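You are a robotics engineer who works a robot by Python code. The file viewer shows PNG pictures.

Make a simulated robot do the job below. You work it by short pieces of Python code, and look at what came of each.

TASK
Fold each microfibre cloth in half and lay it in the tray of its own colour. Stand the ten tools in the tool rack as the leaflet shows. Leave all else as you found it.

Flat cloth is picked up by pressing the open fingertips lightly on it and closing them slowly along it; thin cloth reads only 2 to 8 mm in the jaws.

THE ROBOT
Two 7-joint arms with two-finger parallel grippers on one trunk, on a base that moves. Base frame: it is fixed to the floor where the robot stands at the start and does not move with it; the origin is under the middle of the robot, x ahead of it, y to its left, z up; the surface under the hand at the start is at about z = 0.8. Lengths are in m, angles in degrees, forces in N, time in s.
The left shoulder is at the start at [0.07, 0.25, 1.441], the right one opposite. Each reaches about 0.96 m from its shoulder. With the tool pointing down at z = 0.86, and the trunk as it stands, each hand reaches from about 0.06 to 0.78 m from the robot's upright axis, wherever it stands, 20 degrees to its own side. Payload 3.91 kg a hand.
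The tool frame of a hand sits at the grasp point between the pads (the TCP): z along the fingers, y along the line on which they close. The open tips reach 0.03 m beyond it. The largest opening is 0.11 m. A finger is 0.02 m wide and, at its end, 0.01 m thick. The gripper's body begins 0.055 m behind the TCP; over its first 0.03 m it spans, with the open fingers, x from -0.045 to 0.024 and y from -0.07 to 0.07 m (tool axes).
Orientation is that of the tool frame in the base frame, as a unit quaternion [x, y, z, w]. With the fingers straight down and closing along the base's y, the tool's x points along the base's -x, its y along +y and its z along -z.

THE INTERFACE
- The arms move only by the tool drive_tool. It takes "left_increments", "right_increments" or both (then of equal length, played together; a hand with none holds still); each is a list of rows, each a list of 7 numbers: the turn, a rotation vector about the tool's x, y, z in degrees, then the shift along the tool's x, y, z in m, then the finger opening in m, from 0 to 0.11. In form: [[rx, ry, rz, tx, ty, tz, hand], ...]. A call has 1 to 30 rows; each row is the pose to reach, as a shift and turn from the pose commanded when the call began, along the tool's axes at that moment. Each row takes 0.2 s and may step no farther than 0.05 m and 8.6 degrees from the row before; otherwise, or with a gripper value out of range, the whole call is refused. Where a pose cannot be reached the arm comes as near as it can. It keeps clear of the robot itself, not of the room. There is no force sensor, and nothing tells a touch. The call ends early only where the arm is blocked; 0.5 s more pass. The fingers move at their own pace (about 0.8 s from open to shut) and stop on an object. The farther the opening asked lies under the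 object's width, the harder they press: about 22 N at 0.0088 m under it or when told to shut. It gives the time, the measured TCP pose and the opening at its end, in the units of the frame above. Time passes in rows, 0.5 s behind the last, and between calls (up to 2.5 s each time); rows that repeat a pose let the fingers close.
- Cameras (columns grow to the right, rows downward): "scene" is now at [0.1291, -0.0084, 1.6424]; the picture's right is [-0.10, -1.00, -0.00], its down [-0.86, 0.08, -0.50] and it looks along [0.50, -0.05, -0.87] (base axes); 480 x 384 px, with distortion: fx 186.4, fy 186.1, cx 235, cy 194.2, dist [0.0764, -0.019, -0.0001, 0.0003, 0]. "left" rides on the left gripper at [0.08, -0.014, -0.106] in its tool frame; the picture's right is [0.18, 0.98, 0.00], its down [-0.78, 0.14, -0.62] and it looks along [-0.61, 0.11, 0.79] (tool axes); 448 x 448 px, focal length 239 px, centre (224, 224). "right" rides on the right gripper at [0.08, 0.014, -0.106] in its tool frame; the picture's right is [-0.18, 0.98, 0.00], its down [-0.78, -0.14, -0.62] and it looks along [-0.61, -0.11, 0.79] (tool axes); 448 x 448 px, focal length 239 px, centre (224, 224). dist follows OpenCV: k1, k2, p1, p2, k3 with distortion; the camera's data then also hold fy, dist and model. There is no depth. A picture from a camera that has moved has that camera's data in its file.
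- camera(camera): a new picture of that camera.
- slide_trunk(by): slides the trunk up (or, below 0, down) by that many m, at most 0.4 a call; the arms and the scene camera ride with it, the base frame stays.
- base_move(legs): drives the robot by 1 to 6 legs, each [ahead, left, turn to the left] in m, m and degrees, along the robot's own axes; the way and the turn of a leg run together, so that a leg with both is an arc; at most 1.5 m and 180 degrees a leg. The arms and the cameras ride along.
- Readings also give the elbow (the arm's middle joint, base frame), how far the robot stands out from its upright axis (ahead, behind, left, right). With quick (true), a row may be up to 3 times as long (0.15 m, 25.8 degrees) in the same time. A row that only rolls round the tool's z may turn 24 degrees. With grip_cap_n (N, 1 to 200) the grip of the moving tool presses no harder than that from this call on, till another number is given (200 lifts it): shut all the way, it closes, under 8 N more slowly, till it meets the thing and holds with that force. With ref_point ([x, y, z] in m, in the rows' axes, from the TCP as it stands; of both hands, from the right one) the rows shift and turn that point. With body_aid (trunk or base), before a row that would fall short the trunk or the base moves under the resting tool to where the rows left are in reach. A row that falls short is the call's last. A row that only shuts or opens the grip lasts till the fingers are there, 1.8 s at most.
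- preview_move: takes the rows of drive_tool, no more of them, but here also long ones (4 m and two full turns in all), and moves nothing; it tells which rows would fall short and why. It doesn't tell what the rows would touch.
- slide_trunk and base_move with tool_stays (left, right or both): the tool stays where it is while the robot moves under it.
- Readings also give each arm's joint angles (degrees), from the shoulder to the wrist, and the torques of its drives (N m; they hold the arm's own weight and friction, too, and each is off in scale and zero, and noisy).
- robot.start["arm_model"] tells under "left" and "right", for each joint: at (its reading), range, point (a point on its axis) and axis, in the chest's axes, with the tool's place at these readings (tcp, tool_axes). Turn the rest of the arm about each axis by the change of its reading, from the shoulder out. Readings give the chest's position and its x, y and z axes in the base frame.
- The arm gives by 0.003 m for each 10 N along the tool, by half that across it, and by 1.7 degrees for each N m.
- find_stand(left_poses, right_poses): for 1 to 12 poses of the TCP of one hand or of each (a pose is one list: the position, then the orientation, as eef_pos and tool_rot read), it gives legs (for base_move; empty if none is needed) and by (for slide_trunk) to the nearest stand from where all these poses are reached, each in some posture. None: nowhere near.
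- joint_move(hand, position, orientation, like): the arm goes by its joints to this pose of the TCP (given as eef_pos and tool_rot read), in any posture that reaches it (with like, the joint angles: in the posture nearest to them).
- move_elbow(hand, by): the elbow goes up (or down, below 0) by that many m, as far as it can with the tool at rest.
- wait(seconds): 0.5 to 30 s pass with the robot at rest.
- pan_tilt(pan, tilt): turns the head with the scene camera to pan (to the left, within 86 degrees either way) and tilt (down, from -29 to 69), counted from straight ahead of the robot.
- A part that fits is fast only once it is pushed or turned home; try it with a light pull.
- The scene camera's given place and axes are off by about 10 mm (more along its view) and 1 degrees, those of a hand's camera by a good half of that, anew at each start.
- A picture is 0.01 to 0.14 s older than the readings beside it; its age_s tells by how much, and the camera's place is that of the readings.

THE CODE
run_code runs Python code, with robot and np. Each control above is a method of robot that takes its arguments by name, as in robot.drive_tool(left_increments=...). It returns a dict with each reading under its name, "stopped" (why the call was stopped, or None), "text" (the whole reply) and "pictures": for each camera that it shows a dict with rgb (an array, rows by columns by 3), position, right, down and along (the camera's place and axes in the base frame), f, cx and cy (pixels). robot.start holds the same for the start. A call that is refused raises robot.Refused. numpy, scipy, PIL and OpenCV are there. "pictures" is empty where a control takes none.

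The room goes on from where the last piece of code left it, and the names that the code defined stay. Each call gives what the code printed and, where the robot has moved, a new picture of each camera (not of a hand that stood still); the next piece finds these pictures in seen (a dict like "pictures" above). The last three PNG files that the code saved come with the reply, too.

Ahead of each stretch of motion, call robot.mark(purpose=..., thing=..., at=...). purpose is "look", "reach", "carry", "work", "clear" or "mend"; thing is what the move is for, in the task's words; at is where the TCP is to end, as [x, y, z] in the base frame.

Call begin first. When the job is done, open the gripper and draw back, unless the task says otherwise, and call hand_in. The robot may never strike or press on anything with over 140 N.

Request:
begin()

```text
The code runs in /workdir/runs/start0.
time: 0.0
left_eef_pos: [0.4907, 0.0966, 0.9942]
left_tool_rot: [0.0, 1.0, 0.0, -0.001]
left_opening: 0.11
left_joint angles: [40.6, 28.2, -66.9, 102.7, 47.7, -94.2, 63.8]
left_joint torques: [22.75, 1.32, 10.22, 4.58, 0.04, 0.33, -0.14]
left_elbow: [0.3097, 0.4216, 1.1717]
right_eef_pos: [0.4193, -0.2747, 1.0106]
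right_tool_rot: [0.0, 1.0, 0.0, -0.001]
right_opening: 0.1097
right_joint angles: [21.0, 51.9, -47.6, 119.9, -130.6, 91.4, -128.1]
right_joint torques: [10.91, 10.92, 7.53, 5.33, 0.12, -0.04, -0.05]
right_elbow: [0.1749, -0.5557, 1.2051]
trunk travel left (down, up): [-0.876, 0.064]
robot x, y, heading: [-0.0012, -0.0005, -0.1]
stands out: [0.543, 0.29, 0.5, 0.641]
chest position: [0.0043, -0.0002, 1.441]
chest axes: [[1.0, 0.0, -0.003], [0.0, 1.0, 0.0007], [0.003, -0.0007, 1.0]]
head pan, tilt: [-5.6, 59.9]
at 0 s; pictures: scene, right, left
```

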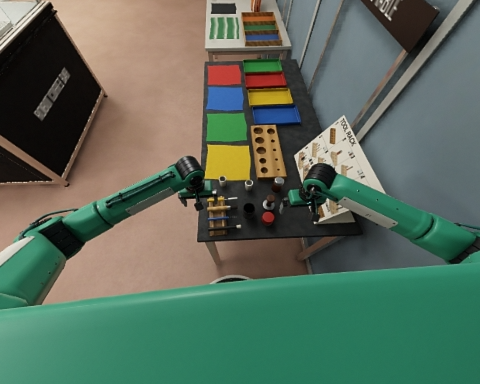

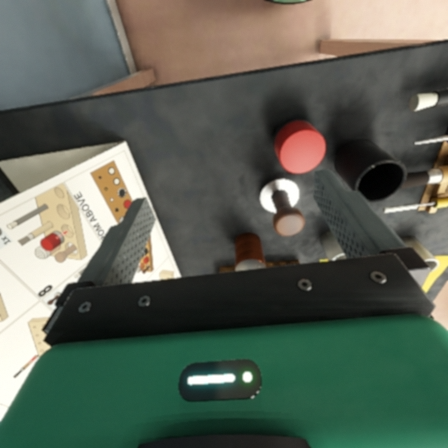

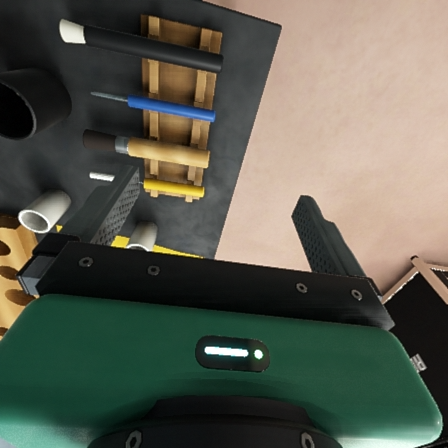

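```python
import cv2, json
from PIL import Image
print(robot.start.keys())
print(robot.start['arm_model'])
P=robot.start['pictures']
for k,v in P.items():
    print(k,{a:b for a,b in v.items() if a!='rgb'})
def save(img,name,s=1,box=None):
    im=img if box is None else img[box[1]:box[3],box[0]:box[2]]
    im=cv2.resize(im,None,fx=s,fy=s,interpolation=cv2.INTER_CUBIC)
    Image.fromarray(im).save(name)
save(P['scene']['rgb'],'a.png',5,(180,40,400,260))
save(P['right']['rgb'],'b.png',2.5)
save(P['left']['rgb'],'c.png',2.5)
```

```text
dict_keys(['stopped', 'text', 'time', 'left_eef_pos', 'left_tool_rot', 'left_opening', 'left_joint angles', 'left_joint torques', 'left_elbow', 'right_eef_pos', 'right_tool_rot', 'right_opening', 'right_joint angles', 'right_joint torques', 'right_elbow', 'trunk travel left (down, up)', 'robot x, y, heading', 'stands out', 'chest position', 'chest axes', 'head pan, tilt', 'pictures', 'arm_model'])
{'left': {'at': [40.57, 28.24, -66.88, 102.71, 47.74, -94.18, 63.75], 'range': [[-66.0, 170.0], [-23.0, 147.0], [-147.0, 147.0], [2.0, 144.0], [-164.0, 164.0], [-115.0, 115.0], [-172.0, 172.0]], 'point': [[0.0656, 0.1754, 0.0004], [0.0656, 0.251, 0.0004], [0.1346, 0.3077, -0.0798], [0.3072, 0.4239, -0.2682], [0.3732, 0.3236, -0.2726], [0.4841, 0.0986, -0.2535], [0.4844, 0.0986, -0.3085]], 'axis': [[0.0, -1.0, 0.0007], [0.7577, 0.0004, 0.6527], [-0.575, -0.4728, 0.6678], [-0.5755, -0.3464, -0.7408], [-0.4408, 0.8944, -0.0758], [-0.8968, -0.4423, -0.0041], [-0.005, 0.0008, 1.0]], 'slides': [False, False, False, False, False, False, False], 'tcp': [0.485, 0.0984, -0.4435], 'tool_axes': [[-1.0, -0.0001, -0.005], [-0.0001, 1.0, -0.0008], [0.005, -0.0008, -1.0]]}, 'right': {'at': [21.0, 51.94, -47.56, 119.86, -130.57, 91.41, -128.11], 'range': [[-66.0,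 170.0], [-23.0, 147.0], [-147.0, 147.0], [2.0, 144.0], [-164.0, 164.0], [-115.0, 115.0], [-172.0, 172.0]], 'point': [[0.0656, -0.1734, 0.0007], [0.0656, -0.249, 0.0007], [0.0923, -0.3435, -0.0682], [0.1715, -0.555, -0.235], [0.2567, -0.471, -0.2447], [0.4119, -0.2731, -0.2379], [0.4122, -0.2731, -0.2929]], 'axis': [[0.0, -1.0, 0.0007], [-0.9325, -0.0002, -0.3612], [0.2227, -0.7877, -0.5744], [0.4963, -0.4155, 0.7622], [0.6168, 0.7866, 0.0272], [-0.7868, 0.6172, -0.0045], [0.0051, -0.0008, -1.0]], 'slides': [False, False, False, False, False, False, False], 'tcp': [0.4129, -0.2732, -0.4279], 'tool_axes': [[-1.0, 0.0, -0.0051], [0.0001, 1.0, -0.0008], [0.0051, -0.0008, -1.0]]}}
scene {'position': array([ 0.1291, -0.0084,  1.6424]), 'right': array([-9.690e-02, -9.953e-01, -4.000e-04]), 'down': array([-0.8623,  0.0841, -0.4994]), 'along': array([ 0.497 , -0.048 , -0.8664]), 'f': 186.4, 'cx': 235.0, 'cy': 194.2, 'fy': 186.1, 'dist': array([ 0.0764, -0.019 , -0.0001,  0.0003,  0.    ]), 'model': 'radial', 'age_s': 0.089}
right {'position': array([ 0.3385, -0.2603,  1.1156]), 'right': array([ 1.769e-01,  9.842e-01, -2.000e-04]), 'down': array([ 0.7769, -0.1396,  0.614 ]), 'along': array([ 0.6042, -0.1088, -0.7894]), 'f': 238.7, 'cx': 224.0, 'cy': 224.0, 'age_s': 0.069}
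left {'position': array([0.4122, 0.0821, 1.0991]), 'right': array([-0.1779,  0.9841,  0.0011]), 'down': array([0.776 , 0.1396, 0.6151]), 'along': array([ 0.6051,  0.1102, -0.7884]), 'f': 238.7, 'cx': 224.0, 'cy': 224.0, 'age_s': 0.098}
at 0 s; pictures: a.png, b.png, c.png
```

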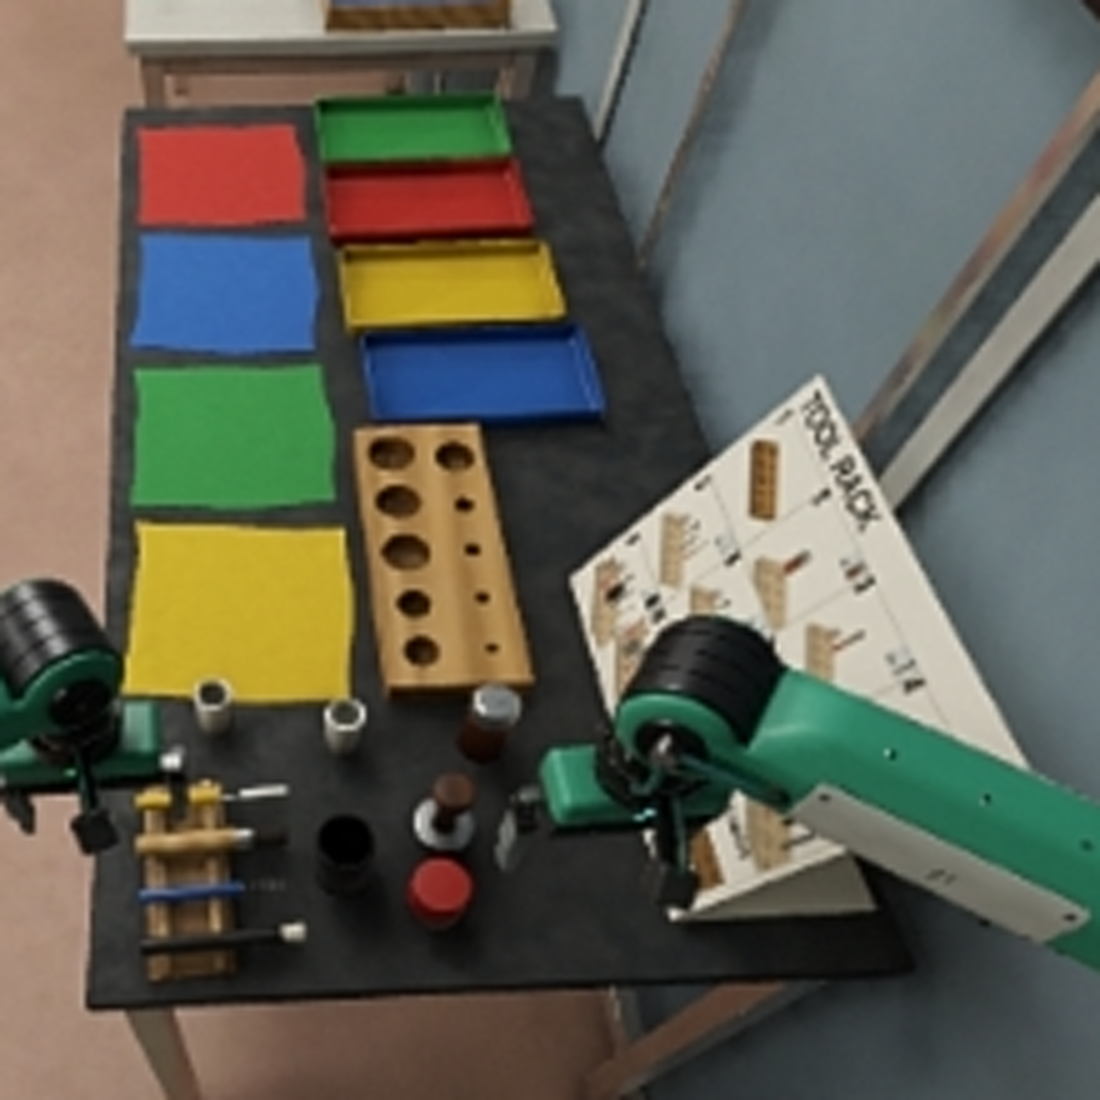

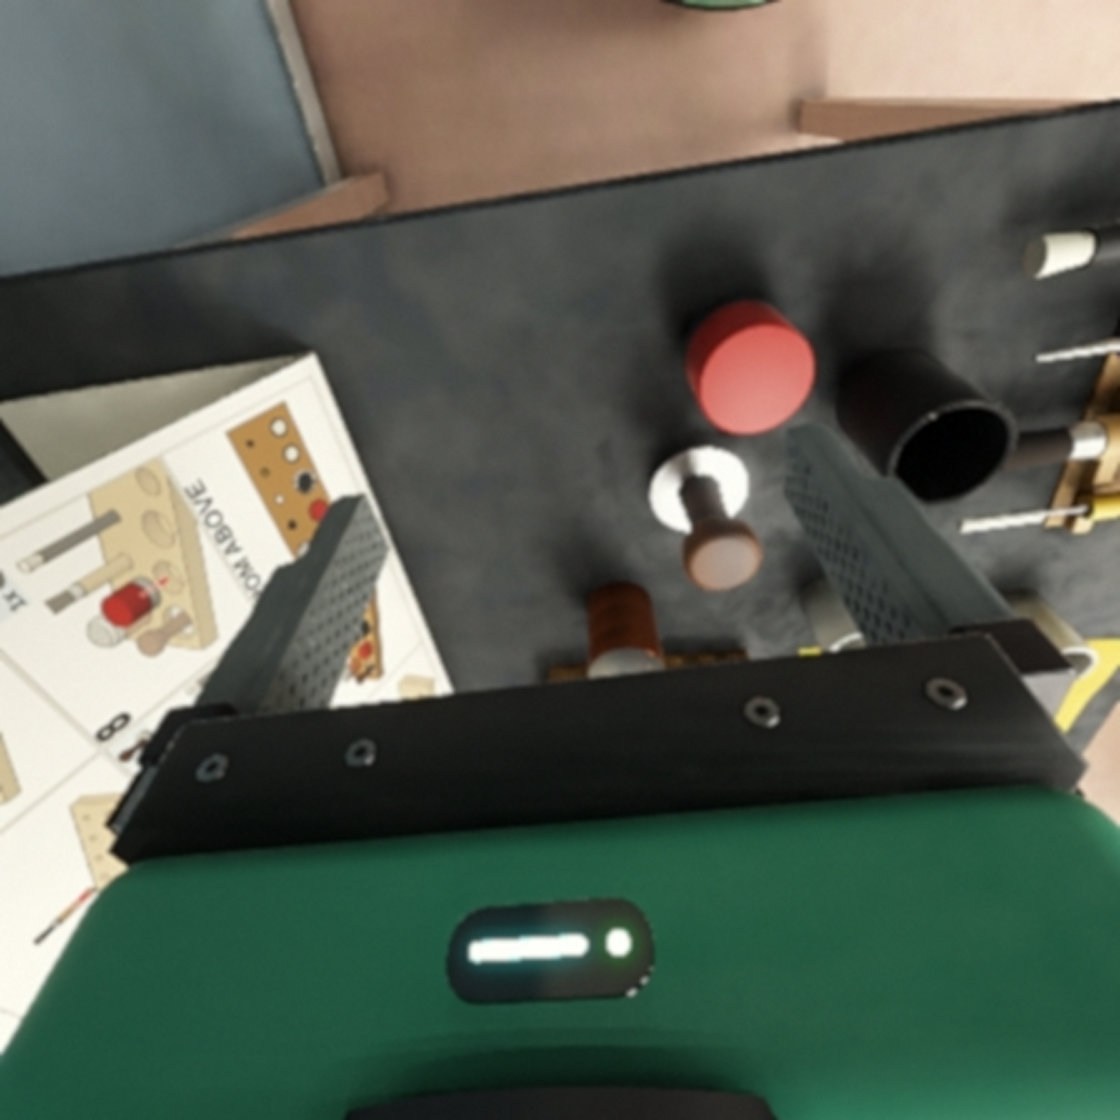

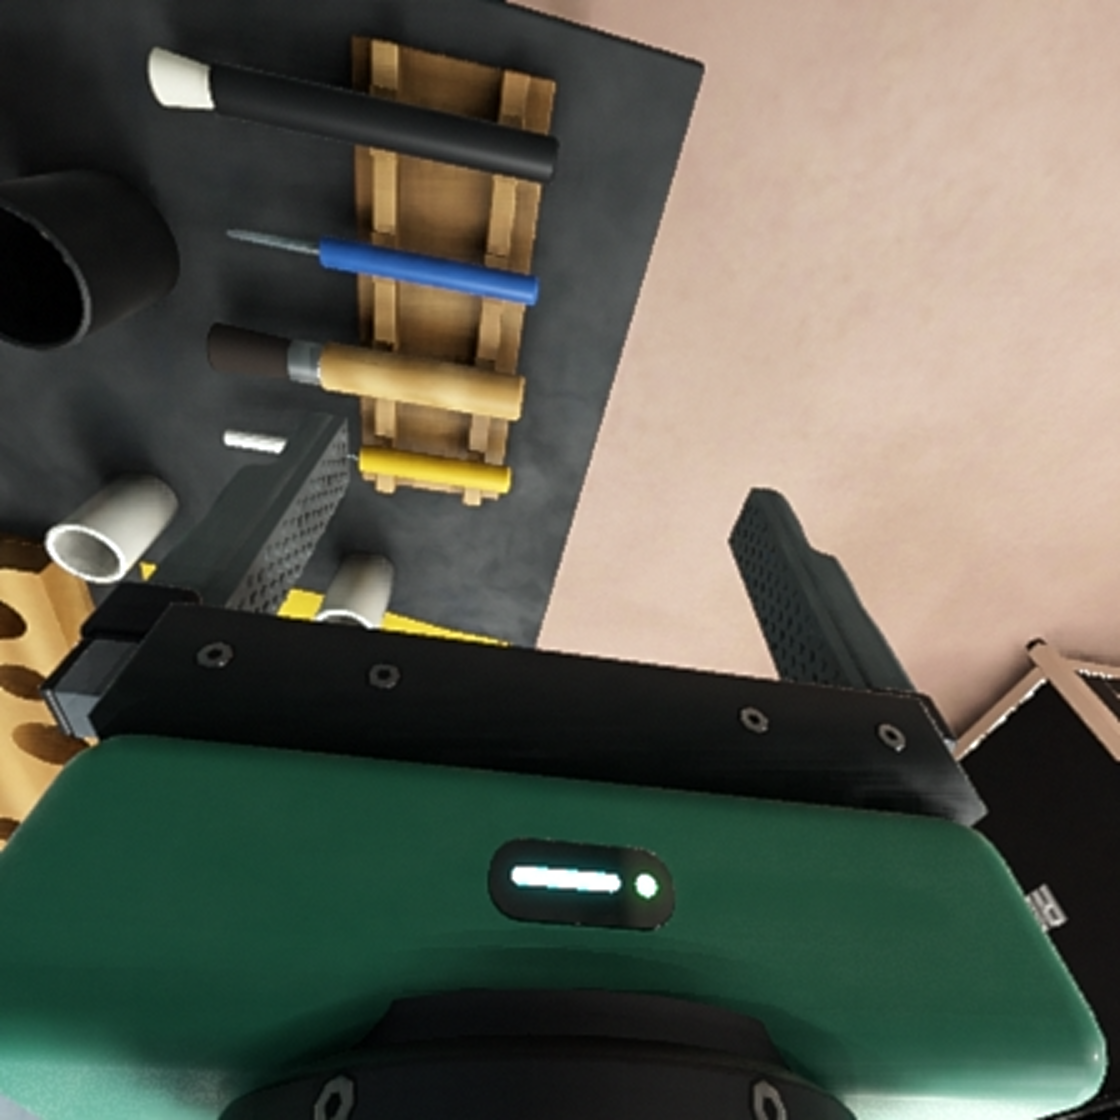

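```python
from scipy.spatial.transform import Rotation as Rot
np.set_printoptions(precision=4,suppress=True,linewidth=160)
def camK(c):
    K=np.array([[c['f'],0,c['cx']],[0,c.get('fy',c['f']),c['cy']],[0,0,1.]])
    d=np.array(c.get('dist',np.zeros(5)),float)
    R=np.array([c['right'],c['down'],c['along']],float)
    return K,d,R,np.array(c['position'],float)
def ray(c,u,v):
    K,d,R,p=camK(c)
    n=cv2.undistortPointsIter(np.array([[[u,v]]],float),K,d,None,None,(3,50,1e-9))[0,0] if hasattr(cv2,'undistortPointsIter') else cv2.undistortPoints(np.array([[[u,v]]],float),K,d)[0,0]
    r=R.T@np.array([n[0],n[1],1.]); return p,r/np.linalg.norm(r)
def hit(c,u,v,z):
    p,r=ray(c,u,v); return p+r*(z-p[2])/r[2]
def proj(c,X):
    K,d,R,p=camK(c)
    X=np.asarray(X,float); sh=X.shape[:-1]
    Y=(X.reshape(-1,3)-p)@R.T
    x=Y[:,0]/Y[:,2]; y=Y[:,1]/Y[:,2]; r2=x*x+y*y
    k=1+d[0]*r2+d[1]*r2**2+d[4]*r2**3
    xd=x*k+2*d[2]*x*y+d[3]*(r2+2*x*x); yd=y*k+d[2]*(r2+2*y*y)+2*d[3]*x*y
    o=np.stack([K[0,0]*xd+K[0,2],K[1,1]*yd+K[1,2]],1)
    o[(Y[:,2]<=0)|(r2>3.5)]=-1e4
    return o.reshape(*sh,2)
def tri(obs):
    A=np.zeros((3,3));b=np.zeros(3);rs=[]
    for c,u,v in obs:
        p,r=ray(c,u,v);M=np.eye(3)-np.outer(r,r);A+=M;b+=M@p;rs.append((p,M))
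    X=np.linalg.solve(A,b); return X,[round(float(np.linalg.norm(M@(X-p))),4) for p,M in rs]
def ortho(c,z,xr,yr,res=0.001,grid=0.05,name=None):
    # picture up = +x, picture left = +y
    xs=np.arange(xr[1],xr[0],-res); ys=np.arange(yr[1],yr[0],-res)
    X=np.stack(np.broadcast_arrays(xs[:,None],ys[None,:],z),-1)
    uv=proj(c,X).astype(np.float32)
    im=cv2.remap(c['rgb'],uv[...,0],uv[...,1],cv2.INTER_CUBIC).copy()
    if grid:
        ov=im.copy()
        for x in np.arange(np.ceil(xr[0]/grid)*grid,xr[1],grid):
            r=int(round((xr[1]-x)/res)); cv2.line(ov,(0,r),(im.shape[1],r),(255,255,255),1); cv2.putText(im,'%.2f'%x,(0,r-2),0,0.4,(0,255,255),1);cv2.putText(ov,'%.2f'%x,(0,r-2),0,0.4,(0,255,255),1)
        for y in np.arange(np.ceil(yr[0]/grid)*grid,yr[1],grid):
            r=int(round((yr[1]-y)/res)); cv2.line(ov,(r,0),(r,im.shape[0]),(255,255,255),1); cv2.putText(im,'%.2f'%y,(r+1,12),0,0.4,(0,255,255),1);cv2.putText(ov,'%.2f'%y,(r+1,12),0,0.4,(0,255,255),1)
        im=cv2.addWeighted(im,0.75,ov,0.25,0)
    if name: Image.fromarray(im).save(name)
    return im
S0=P['scene'];L0=P['left'];R0=P['right']
ortho(S0,0.8,(0.25,1.6),(-0.7,0.3),0.00125,0.1,'a.png')
ortho(L0,0.8,(0.3,0.75),(-0.25,0.2),0.0005,0.05,'b.png')
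ortho(R0,0.8,(0.3,0.75),(-0.45,0.0),0.0005,0.05,'c.png')
```

```text
at 0 s; pictures: a.png, b.png, c.png
```

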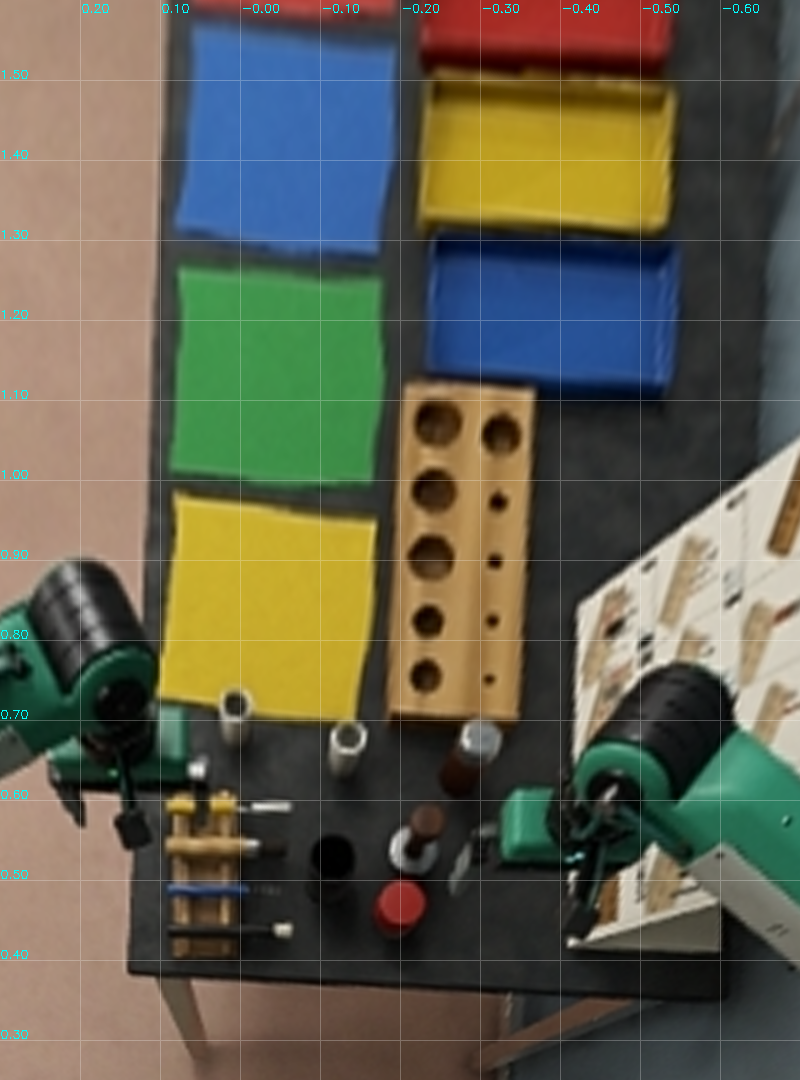

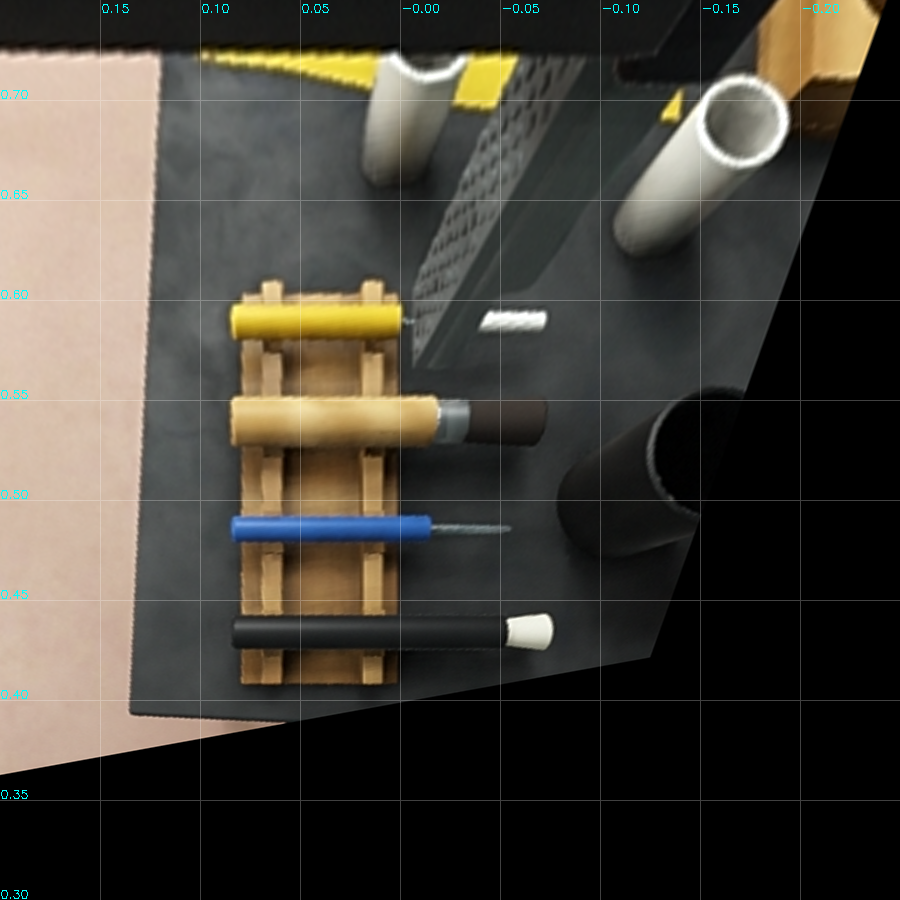

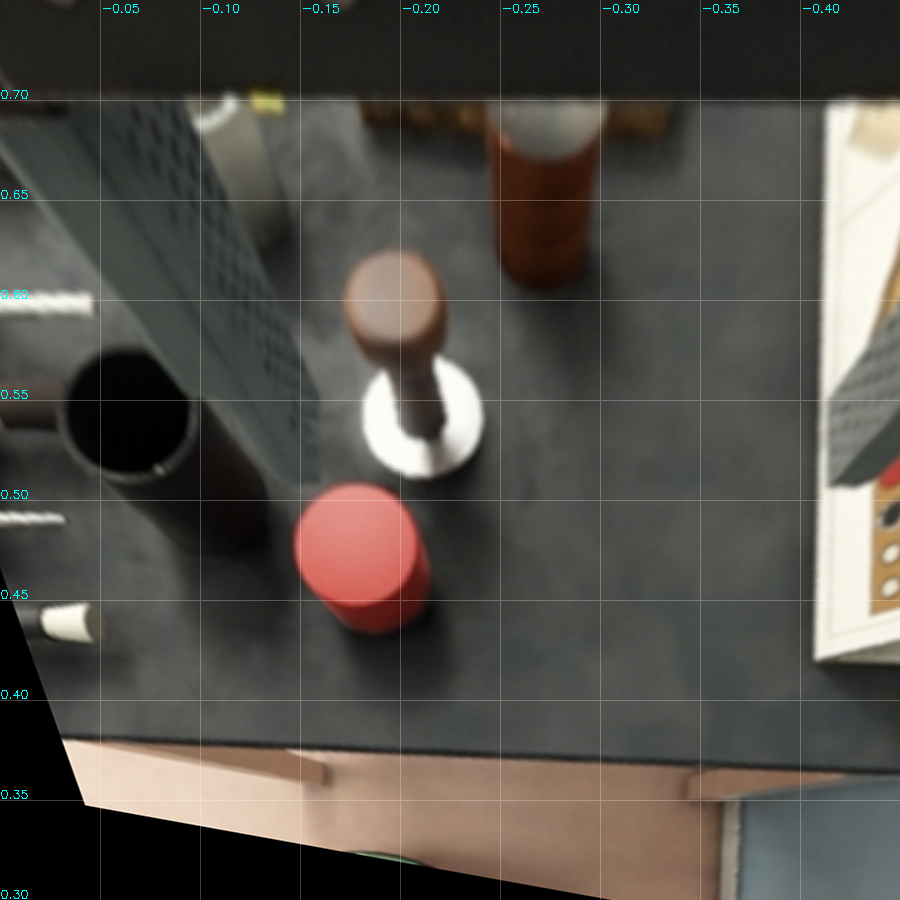

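```python
p,r=ray(S0,344,115); print('leaflet top left',p+r*(-0.61-p[1])/r[1], p+r*(0.845-p[0])/r[0])
print(hit(S0,294,155.4,0.8),hit(S0,313.6,223,0.8),hit(S0,355,222,0.8))
for uv in [(197.5,241),(362.5,234),(205,62),(296,60)]: print('table',hit(S0,*uv,0.8))
for uv in [(66,184),(105,96),(0,183)]: print('cab',hit(S0,*uv,0.0))
ortho(S0,0.0,(-0.3,3.2),(-1.2,2.3),0.004,0.5,'a.png')
ortho(S0,0.8,(0.9,2.3),(-0.8,0.3),0.0015,0.1,'b.png')
save(S0['rgb'],'c.png',2.5)
```

```text
leaflet top left [ 0.8719 -0.61    1.0266] [ 0.845  -0.5882  1.0489]
[ 0.8402 -0.4244  0.8   ] [ 0.4197 -0.4094  0.8   ] [ 0.4081 -0.5991  0.8   ]
table [0.3851 0.1376 0.8   ]
table [ 0.3499 -0.6073  0.8   ]
table [1.9086 0.0711 0.8   ]
table [ 1.8558 -0.689   0.8   ]
cab [1.3534 1.576  0.    ]
cab [2.7986 1.5293 0.    ]
cab [1.4224 2.1901 0.    ]
at 0 s; pictures: a.png, b.png, c.png
```

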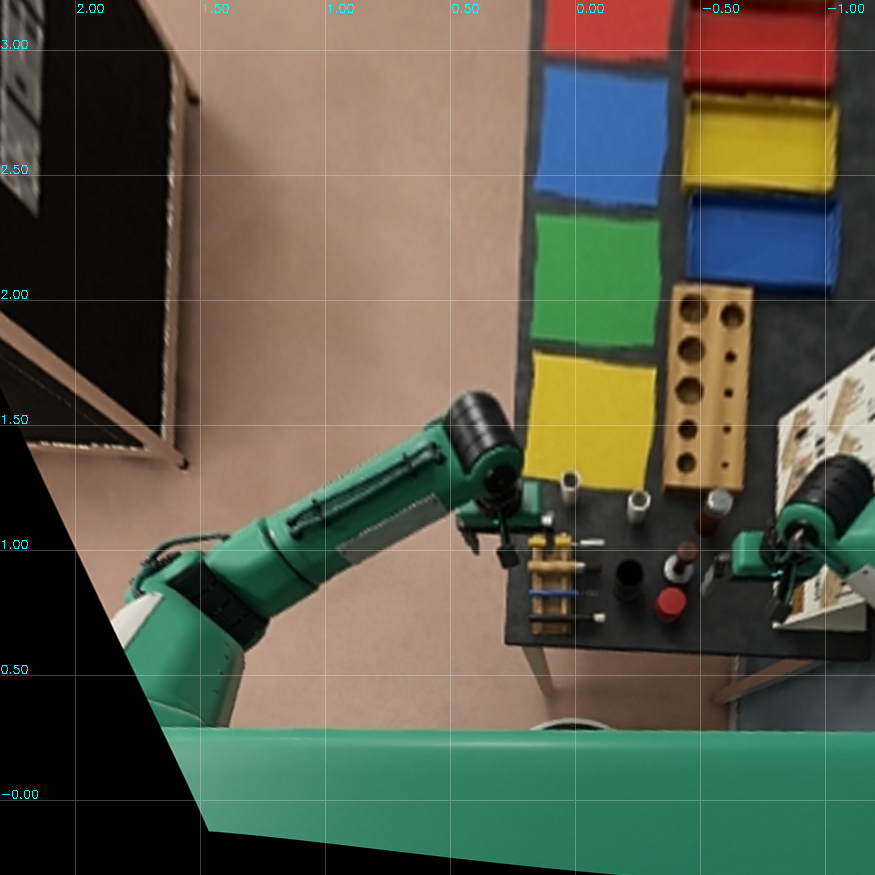

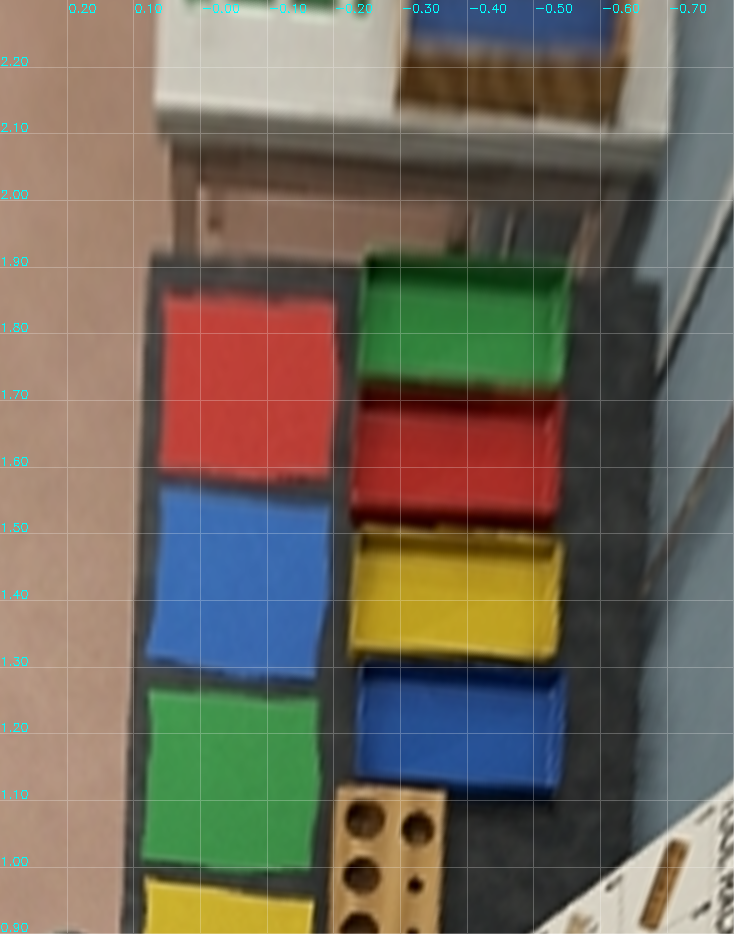

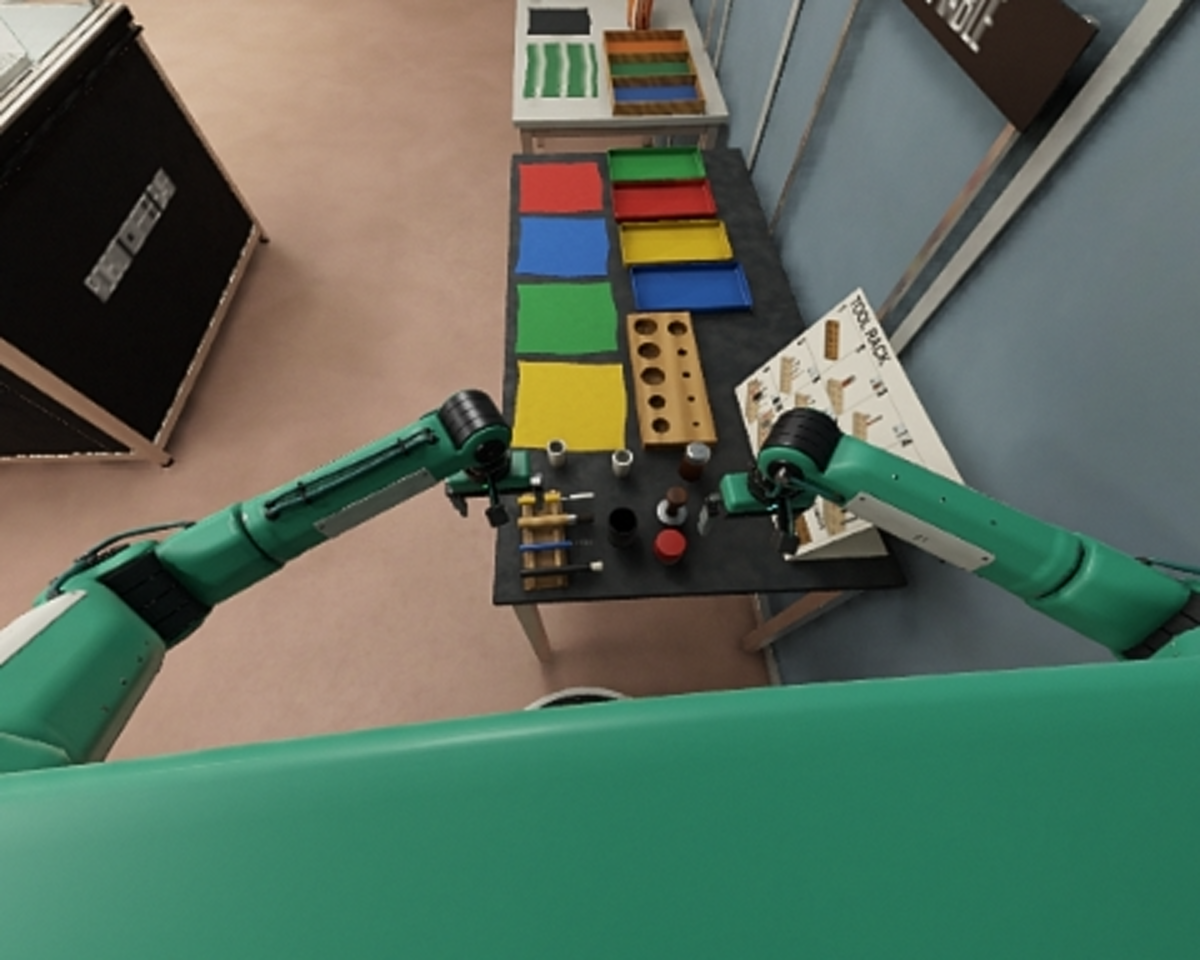

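```python
robot.mark(purpose="look",thing="floor beside the table",at=[0.49,0.10,0.99])
r=robot.pan_tilt(pan=55,tilt=55)
print(r['text'])
S1=robot.camera(camera='scene')['pictures']['scene']
ortho(S1,0.0,(-1.0,2.5),(-0.7,2.3),0.004,0.5,'a.png')
save(S1['rgb'],'b.png',2)
```

```text
time: 1.7
left_eef_pos: [0.4909, 0.0971, 0.9944]
left_tool_rot: [0.0, 1.0, 0.0, -0.001]
left_opening: 0.11
left_joint angles: [40.6, 28.3, -66.9, 102.7, 47.8, -94.2, 63.7]
left_joint torques: [22.72, 1.14, 10.2, 4.57, 0.05, 0.36, -0.14]
left_elbow: [0.3097, 0.4216, 1.1717]
right_eef_pos: [0.4194, -0.2748, 1.0107]
right_tool_rot: [0.0, 1.0, 0.001, -0.001]
right_opening: 0.1097
right_joint angles: [21.0, 52.0, -47.5, 119.8, -130.5, 91.4, -128.2]
right_joint torques: [10.9, 11.03, 7.55, 5.35, 0.14, -0.02, -0.05]
right_elbow: [0.1749, -0.5557, 1.2051]
trunk travel left (down, up): [-0.876, 0.064]
robot x, y, heading: [-0.0012, -0.0005, -0.1]
stands out: [0.544, 0.29, 0.5, 0.641]
chest position: [0.0043, -0.0001, 1.441]
chest axes: [[1.0, 0.0, -0.0031], [0.0, 1.0, 0.0007], [0.0031, -0.0007, 1.0]]
head pan, tilt: [55.0, 54.9]
at 2 s; pictures: scene, a.png, b.png
```

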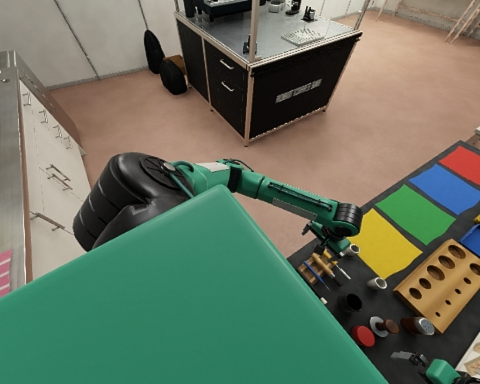

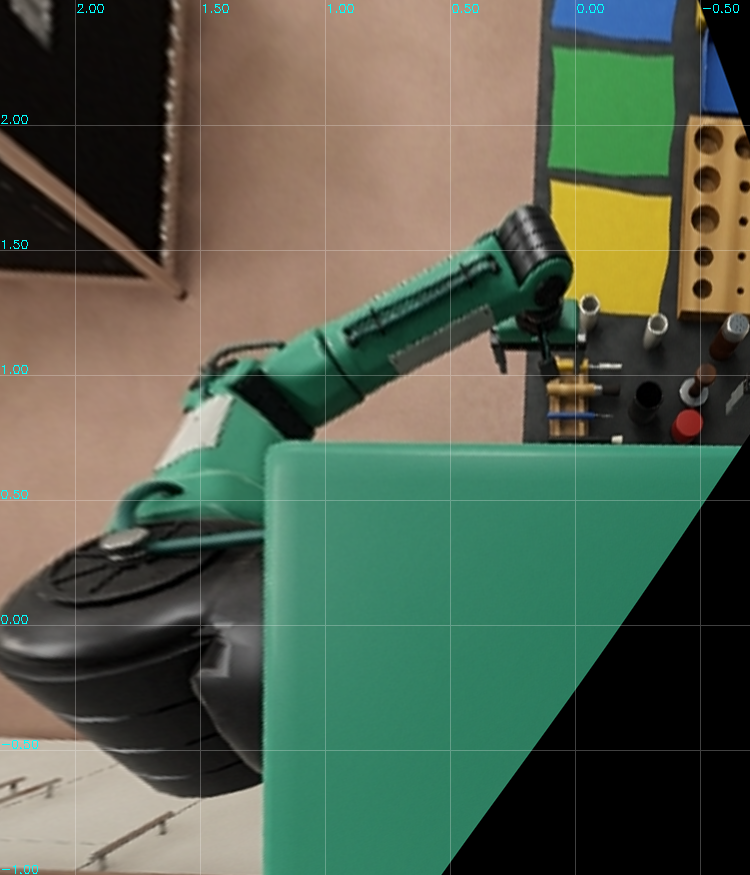

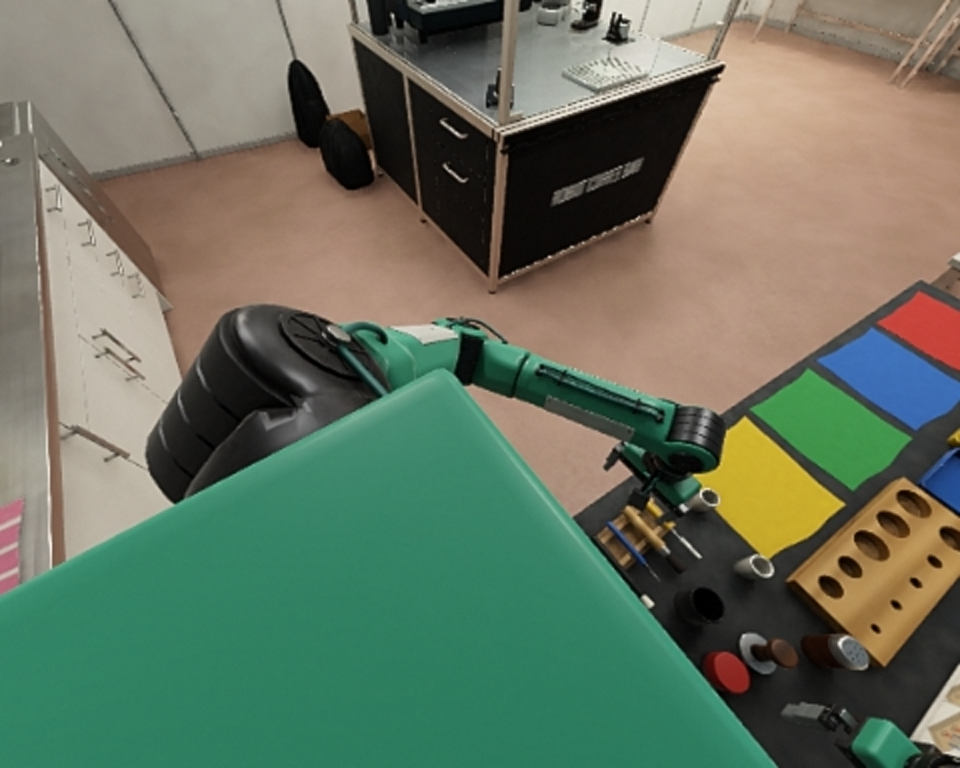

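```python
from scipy.optimize import least_squares
AM=robot.start['arm_model']
def fk(hand,q):
    m=AM[hand]; R=np.eye(3); t=np.zeros(3); pts=[]
    for i in range(7):
        p=np.array(m['point'][i]); a=np.array(m['axis'][i]); a=a/np.linalg.norm(a)
        pts.append(R@p+t)
        Ri=Rot.from_rotvec(a*np.radians(q[i]-m['at'][i])).as_matrix()
        t=R@(p-Ri@p)+t; R=R@Ri
    return R@np.array(m['tcp'])+t, R@np.array(m['tool_axes']).T, np.array(pts)
def ik(hand,p,Rm,q0,w=2e-4):
    rg=np.array(AM[hand]['range'],float); q0=np.clip(np.array(q0,float),rg[:,0]+3.1,rg[:,1]-3.1)
    def f(q):
        a,b,_=fk(hand,q)
        return np.r_[(a-p)*10,Rot.from_matrix(b.T@Rm).as_rotvec()*2,(q-q0)*w]
    s=least_squares(f,q0,bounds=(rg[:,0]+3,rg[:,1]-3))
    return s.x,np.linalg.norm(s.fun[:3])/10,np.degrees(np.linalg.norm(s.fun[3:6])/2)
def Rz(d): return Rot.from_euler('z',d,degrees=True).as_matrix()
RD=np.diag([-1.,1,-1])
def segd(a,b,c,d):
    t=np.linspace(0,1,25)[:,None]; A=a+(b-a)*t; B=c+(d-c)*t
    return np.linalg.norm(A[:,None]-B[None],axis=2).min()
qL=robot.start['left_joint angles'];qR=robot.start['right_joint angles']
for rot in (0,-12,-22):
  for lat in (-0.05,0.05):
    for zs in (1.29,1.2):
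      out=[]
      for fw in (0.22+0.155,0.22+0.475):
        res={}
        for h,dd,q0 in (('left',0.095,qL),('right',-0.095,qR)):
            p=Rz(-rot)@np.array([fw+dd,lat,0.83-zs])
            q,e,eo=ik(h,p,Rz(-rot)@RD,q0); res[h]=(q,e,fk(h,q)[2])
        d=segd(res['left'][2][3],res['left'][2][5],res['right'][2][3],res['right'][2][5])
        out.append('e %.3f %.3f q4 %3.0f %3.0f d %.3f elz %.2f %.2f'%(res['left'][1],res['right'][1],res['left'][0][3],res['right'][0][3],d,res['left'][2][3][2]+zs,res['right'][2][3][2]+zs))
      print(rot,lat,zs,' | '.join(out))
```

```text
0 -0.05 1.29 e 0.000 0.000 q4  90 124 d 0.177 elz 1.00 0.93 | e 0.034 0.000 q4   6  76 d 0.088 elz 1.15 1.01
0 -0.05 1.2 e 0.000 0.000 q4  98 133 d 0.182 elz 0.93 0.90 | e 0.019 0.000 q4   6  84 d 0.081 elz 1.11 0.95
0 0.05 1.29 e 0.000 0.000 q4 100 113 d 0.172 elz 1.01 0.92 | e 0.016 0.000 q4   6  65 d 0.077 elz 1.15 1.02
0 0.05 1.2 e 0.000 0.000 q4 108 122 d 0.178 elz 0.94 0.89 | e 0.001 0.000 q4   7  74 d 0.067 elz 1.11 0.96
-12 -0.05 1.29 e 0.000 0.000 q4 100 118 d 0.184 elz 1.00 0.93 | e 0.004 0.000 q4   6  62 d 0.095 elz 1.15 1.03
-12 -0.05 1.2 e 0.000 0.000 q4 108 126 d 0.187 elz 0.93 0.89 | e 0.000 0.000 q4  31  71 d 0.107 elz 1.06 0.97
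-12 0.05 1.29 e 0.000 0.000 q4 109 107 d 0.181 elz 1.02 0.92 | e 0.000 0.000 q4  34  50 d 0.097 elz 1.11 1.05
-12 0.05 1.2 e 0.000 0.000 q4 117 115 d 0.184 elz 0.95 0.89 | e 0.000 0.000 q4  48  60 d 0.106 elz 1.04 0.98
-22 -0.05 1.29 e 0.000 0.000 q4 107 113 d 0.188 elz 1.00 0.93 | e 0.000 0.000 q4  40  49 d 0.121 elz 1.10 1.05
-22 -0.05 1.2 e 0.000 0.000 q4 115 121 d 0.189 elz 0.94 0.89 | e 0.000 0.000 q4  52  59 d 0.129 elz 1.03 0.99
-22 0.05 1.29 e 0.000 0.000 q4 116 102 d 0.186 elz 1.04 0.92 | e 0.000 0.018 q4  53  47 d 0.147 elz 1.09 1.10
-22 0.05 1.2 e 0.000 0.000 q4 124 110 d 0.188 elz 0.98 0.90 | e 0.000 0.010 q4  63  53 d 0.141 elz 1.02 1.07
at 2 s; pictures: none, as the robot has not moved
```

```python
for rot in (-25,-35,-45):
  for lat in (-0.2,-0.12,-0.04):
    for zs in (1.3,1.22):
      out=[]
      for fw in (0.21+0.155,0.21+0.475):
        res={}
        for h,dd,q0 in (('left',0.095,qL),('right',-0.095,qR)):
            p=Rz(-rot)@np.array([fw+dd,lat,0.83-zs])
            q,e,eo=ik(h,p,Rz(-rot)@RD,q0); res[h]=(q,e,fk(h,q)[2])
        d=segd(res['left'][2][3],res['left'][2][5],res['right'][2][3],res['right'][2][5])
        out.append('e %.3f %.3f q4 %3.0f %3.0f q7 %4.0f %4.0f d %.3f elz %.2f %.2f'%(res['left'][1],res['right'][1],res['left'][0][3],res['right'][0][3],res['left'][0][6],res['right'][0][6],d,res['left'][2][3][2]+zs,res['right'][2][3][2]+zs))
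      print(rot,lat,zs,' | '.join(out))
```

```text
-25 -0.2 1.3 e 0.000 0.000 q4  91 119 q7   87 -131 d 0.189 elz 1.00 0.97 | e 0.008 0.000 q4   6  57 q7   36 -154 d 0.118 elz 1.16 1.05
-25 -0.2 1.22 e 0.000 0.000 q4  98 127 q7   90 -125 d 0.190 elz 0.94 0.91 | e 0.000 0.000 q4  25  66 q7   44 -150 d 0.128 elz 1.08 0.99
-25 -0.12 1.3 e 0.000 0.000 q4 102 116 q7   87 -125 d 0.189 elz 1.00 0.95 | e 0.000 0.000 q4  35  53 q7   43 -149 d 0.128 elz 1.11 1.05
-25 -0.12 1.22 e 0.000 0.000 q4 109 124 q7   90 -115 d 0.190 elz 0.94 0.90 | e 0.000 0.000 q4  47  62 q7   48 -146 d 0.137 elz 1.05 0.99
-25 -0.04 1.3 e 0.000 0.000 q4 111 110 q7   86 -120 d 0.189 elz 1.02 0.93 | e 0.000 0.000 q4  49  45 q7   44 -146 d 0.129 elz 1.09 1.07
-25 -0.04 1.22 e 0.000 0.000 q4 118 118 q7   89 -107 d 0.190 elz 0.96 0.90 | e 0.000 0.000 q4  59  56 q7   48 -142 d 0.135 elz 1.03 1.00
-35 -0.2 1.3 e 0.000 0.000 q4  99 113 q7   93 -136 d 0.190 elz 1.00 0.97 | e 0.000 0.000 q4  37  41 q7   49 -162 d 0.141 elz 1.11 1.08
-35 -0.2 1.22 e 0.000 0.000 q4 106 121 q7   96 -131 d 0.190 elz 0.94 0.90 | e 0.000 0.000 q4  49  52 q7   54 -157 d 0.149 elz 1.05 1.02
-35 -0.12 1.3 e 0.000 0.000 q4 109 111 q7   93 -130 d 0.190 elz 1.01 0.95 | e 0.000 0.008 q4  53  43 q7   51 -149 d 0.158 elz 1.09 1.12
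-35 -0.12 1.22 e 0.000 0.000 q4 117 118 q7   96 -122 d 0.190 elz 0.95 0.90 | e 0.000 0.000 q4  62  49 q7   55 -148 d 0.150 elz 1.03 1.05
-35 -0.04 1.3 e 0.000 0.000 q4 117 106 q7   93 -125 d 0.190 elz 1.05 0.94 | e 0.000 0.031 q4  63  52 q7   50 -140 d 0.198 elz 1.09 1.10
-35 -0.04 1.22 e 0.000 0.000 q4 125 113 q7   96 -114 d 0.190 elz 0.99 0.90 | e 0.000 0.024 q4  71  57 q7   53 -137 d 0.192 elz 1.03 1.07
-45 -0.2 1.3 e 0.000 0.000 q4 106 107 q7   98 -142 d 0.190 elz 1.01 0.97 | e 0.000 0.027 q4  54  44 q7   56 -157 d 0.200 elz 1.09 1.11
-45 -0.2 1.22 e 0.000 0.000 q4 114 115 q7  102 -137 d 0.190 elz 0.95 0.91 | e 0.000 0.018 q4  63  49 q7   60 -154 d 0.192 elz 1.04 1.08
-45 -0.12 1.3 e 0.000 0.000 q4 116 105 q7  100 -136 d 0.190 elz 1.04 0.95 | e 0.000 0.045 q4  65  53 q7   56 -149 d 0.234 elz 1.09 1.10
-45 -0.12 1.22 e 0.000 0.000 q4 124 113 q7  103 -129 d 0.190 elz 0.99 0.90 | e 0.000 0.038 q4  73  58 q7   59 -146 d 0.229 elz 1.04 1.06
-45 -0.04 1.3 e 0.000 0.000 q4 123 101 q7  102 -131 d 0.190 elz 1.10 0.94 | e 0.000 0.069 q4  72  60 q7   55 -143 d 0.275 elz 1.11 1.07
-45 -0.04 1.22 e 0.000 0.000 q4 131 108 q7  105 -121 d 0.190 elz 1.06 0.90 | e 0.000 0.063 q4  80  65 q7   58 -139 d 0.272 elz 1.06 1.04
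at 2 s; pictures: none, as the robot has not moved
```

```python
def leg_to(cur,tgt):
    th=np.radians(tgt[2]-cur[2]); d=Rz(-cur[2])[:2,:2]@(np.array(tgt[:2])-np.array(cur[:2]))
    k=1 if abs(th)<1e-6 else (th/2)/np.sin(th/2)
    v=k*Rz(-np.degrees(th)/2)[:2,:2]@d
    return [float(v[0]),float(v[1]),float(np.degrees(th))]
robot.mark(purpose="reach",thing="yellow microfibre cloth",at=[0.95,0.2,0.99])
robot.pan_tilt(pan=0,tilt=55)
a=[0.08,0.40,0.0]; b=[0.62,0.62,-60.0]
legs=[leg_to(r['robot x, y, heading'],a),leg_to(a,b)]
print(legs)
r=robot.base_move(legs=legs)
print(r['text'])
```

```text
[[0.0808504772048417, 0.40057075870156195, 0.1], [0.37453409771161317, 0.48226126888884535, -59.99999999999999]]
time: 8.8
left_eef_pos: [0.9534, 0.2549, 0.9933]
left_tool_rot: [0.496, 0.868, 0.001, -0.002]
left_opening: 0.11
left_joint angles: [40.5, 28.3, -66.9, 102.9, 47.7, -94.3, 63.8]
left_joint torques: [21.93, 1.21, 10.0, 4.87, 0.07, 0.4, -0.15]
left_elbow: [1.138, 0.5743, 1.1742]
right_eef_pos: [0.5964, 0.1262, 1.0102]
right_tool_rot: [0.495, 0.869, 0.001, -0.002]
right_opening: 0.1097
right_joint angles: [20.9, 52.0, -47.5, 120.0, -130.5, 91.4, -128.0]
right_joint torques: [10.86, 11.42, 7.36, 5.35, 0.11, 0.06, -0.04]
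right_elbow: [0.2295, 0.1918, 1.2084]
trunk travel left (down, up): [-0.876, 0.064]
robot x, y, heading: [0.6176, 0.6283, -59.3]
stands out: [0.544, 0.29, 0.503, 0.639]
chest position: [0.6216, 0.6236, 1.441]
chest axes: [[0.5088, -0.8609, -0.0045], [0.8609, 0.5088, -0.0015], [0.0035, -0.0031, 1.0]]
head pan, tilt: [0.0, 54.9]
cut short: leg 2
at 9 s; pictures: scene, right, left
```

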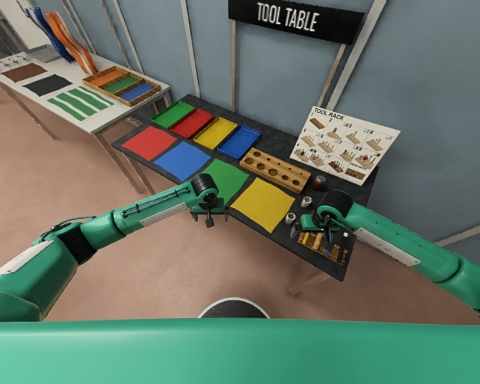

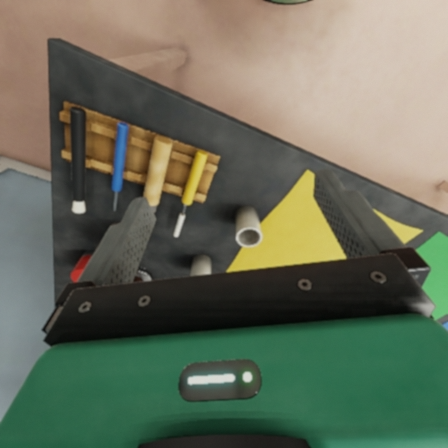

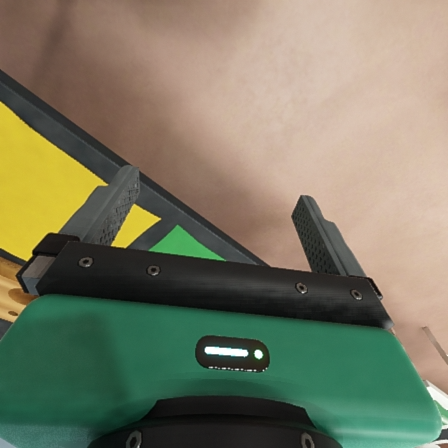

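```python
print(r['stopped'], [k for k in r.keys()])
S2=seen['scene'];L2=seen['left'];R2=seen['right']
print({a:b for a,b in S2.items() if a!='rgb'})
def avg(cam,n=6):
    cs=[robot.camera(camera=cam)['pictures'][cam] for i in range(n)]
    c=dict(cs[-1]); c['rgb']=np.mean([k['rgb'] for k in cs],0).round().astype(np.uint8); return c
S2=avg('scene',4)
ortho(S2,0.8,(0.25,2.05),(-0.75,0.25),0.0015,0.1,'a.png')
save(S2['rgb'],'b.png',8,(280,95,410,195))
save(S2['rgb'],'c.png',3.5,(60,60,400,320))
```

```text
None ['stopped', 'text', 'time', 'left_eef_pos', 'left_tool_rot', 'left_opening', 'left_joint angles', 'left_joint torques', 'left_elbow', 'right_eef_pos', 'right_tool_rot', 'right_opening', 'right_joint angles', 'right_joint torques', 'right_elbow', 'trunk travel left (down, up)', 'robot x, y, heading', 'stands out', 'chest position', 'chest axes', 'head pan, tilt', 'cut short', 'pictures']
{'position': array([0.6898, 0.5098, 1.6489]), 'right': array([-0.8613, -0.5081,  0.0015]), 'down': array([-0.4178,  0.7065, -0.5713]), 'along': array([ 0.2892, -0.4926, -0.8208]), 'f': 186.4, 'cx': 235.0, 'cy': 194.2, 'fy': 186.1, 'dist': array([ 0.0764, -0.019 , -0.0001,  0.0003,  0.    ]), 'model': 'radial', 'age_s': 0.076}
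at 9 s; pictures: a.png, b.png, c.png
```

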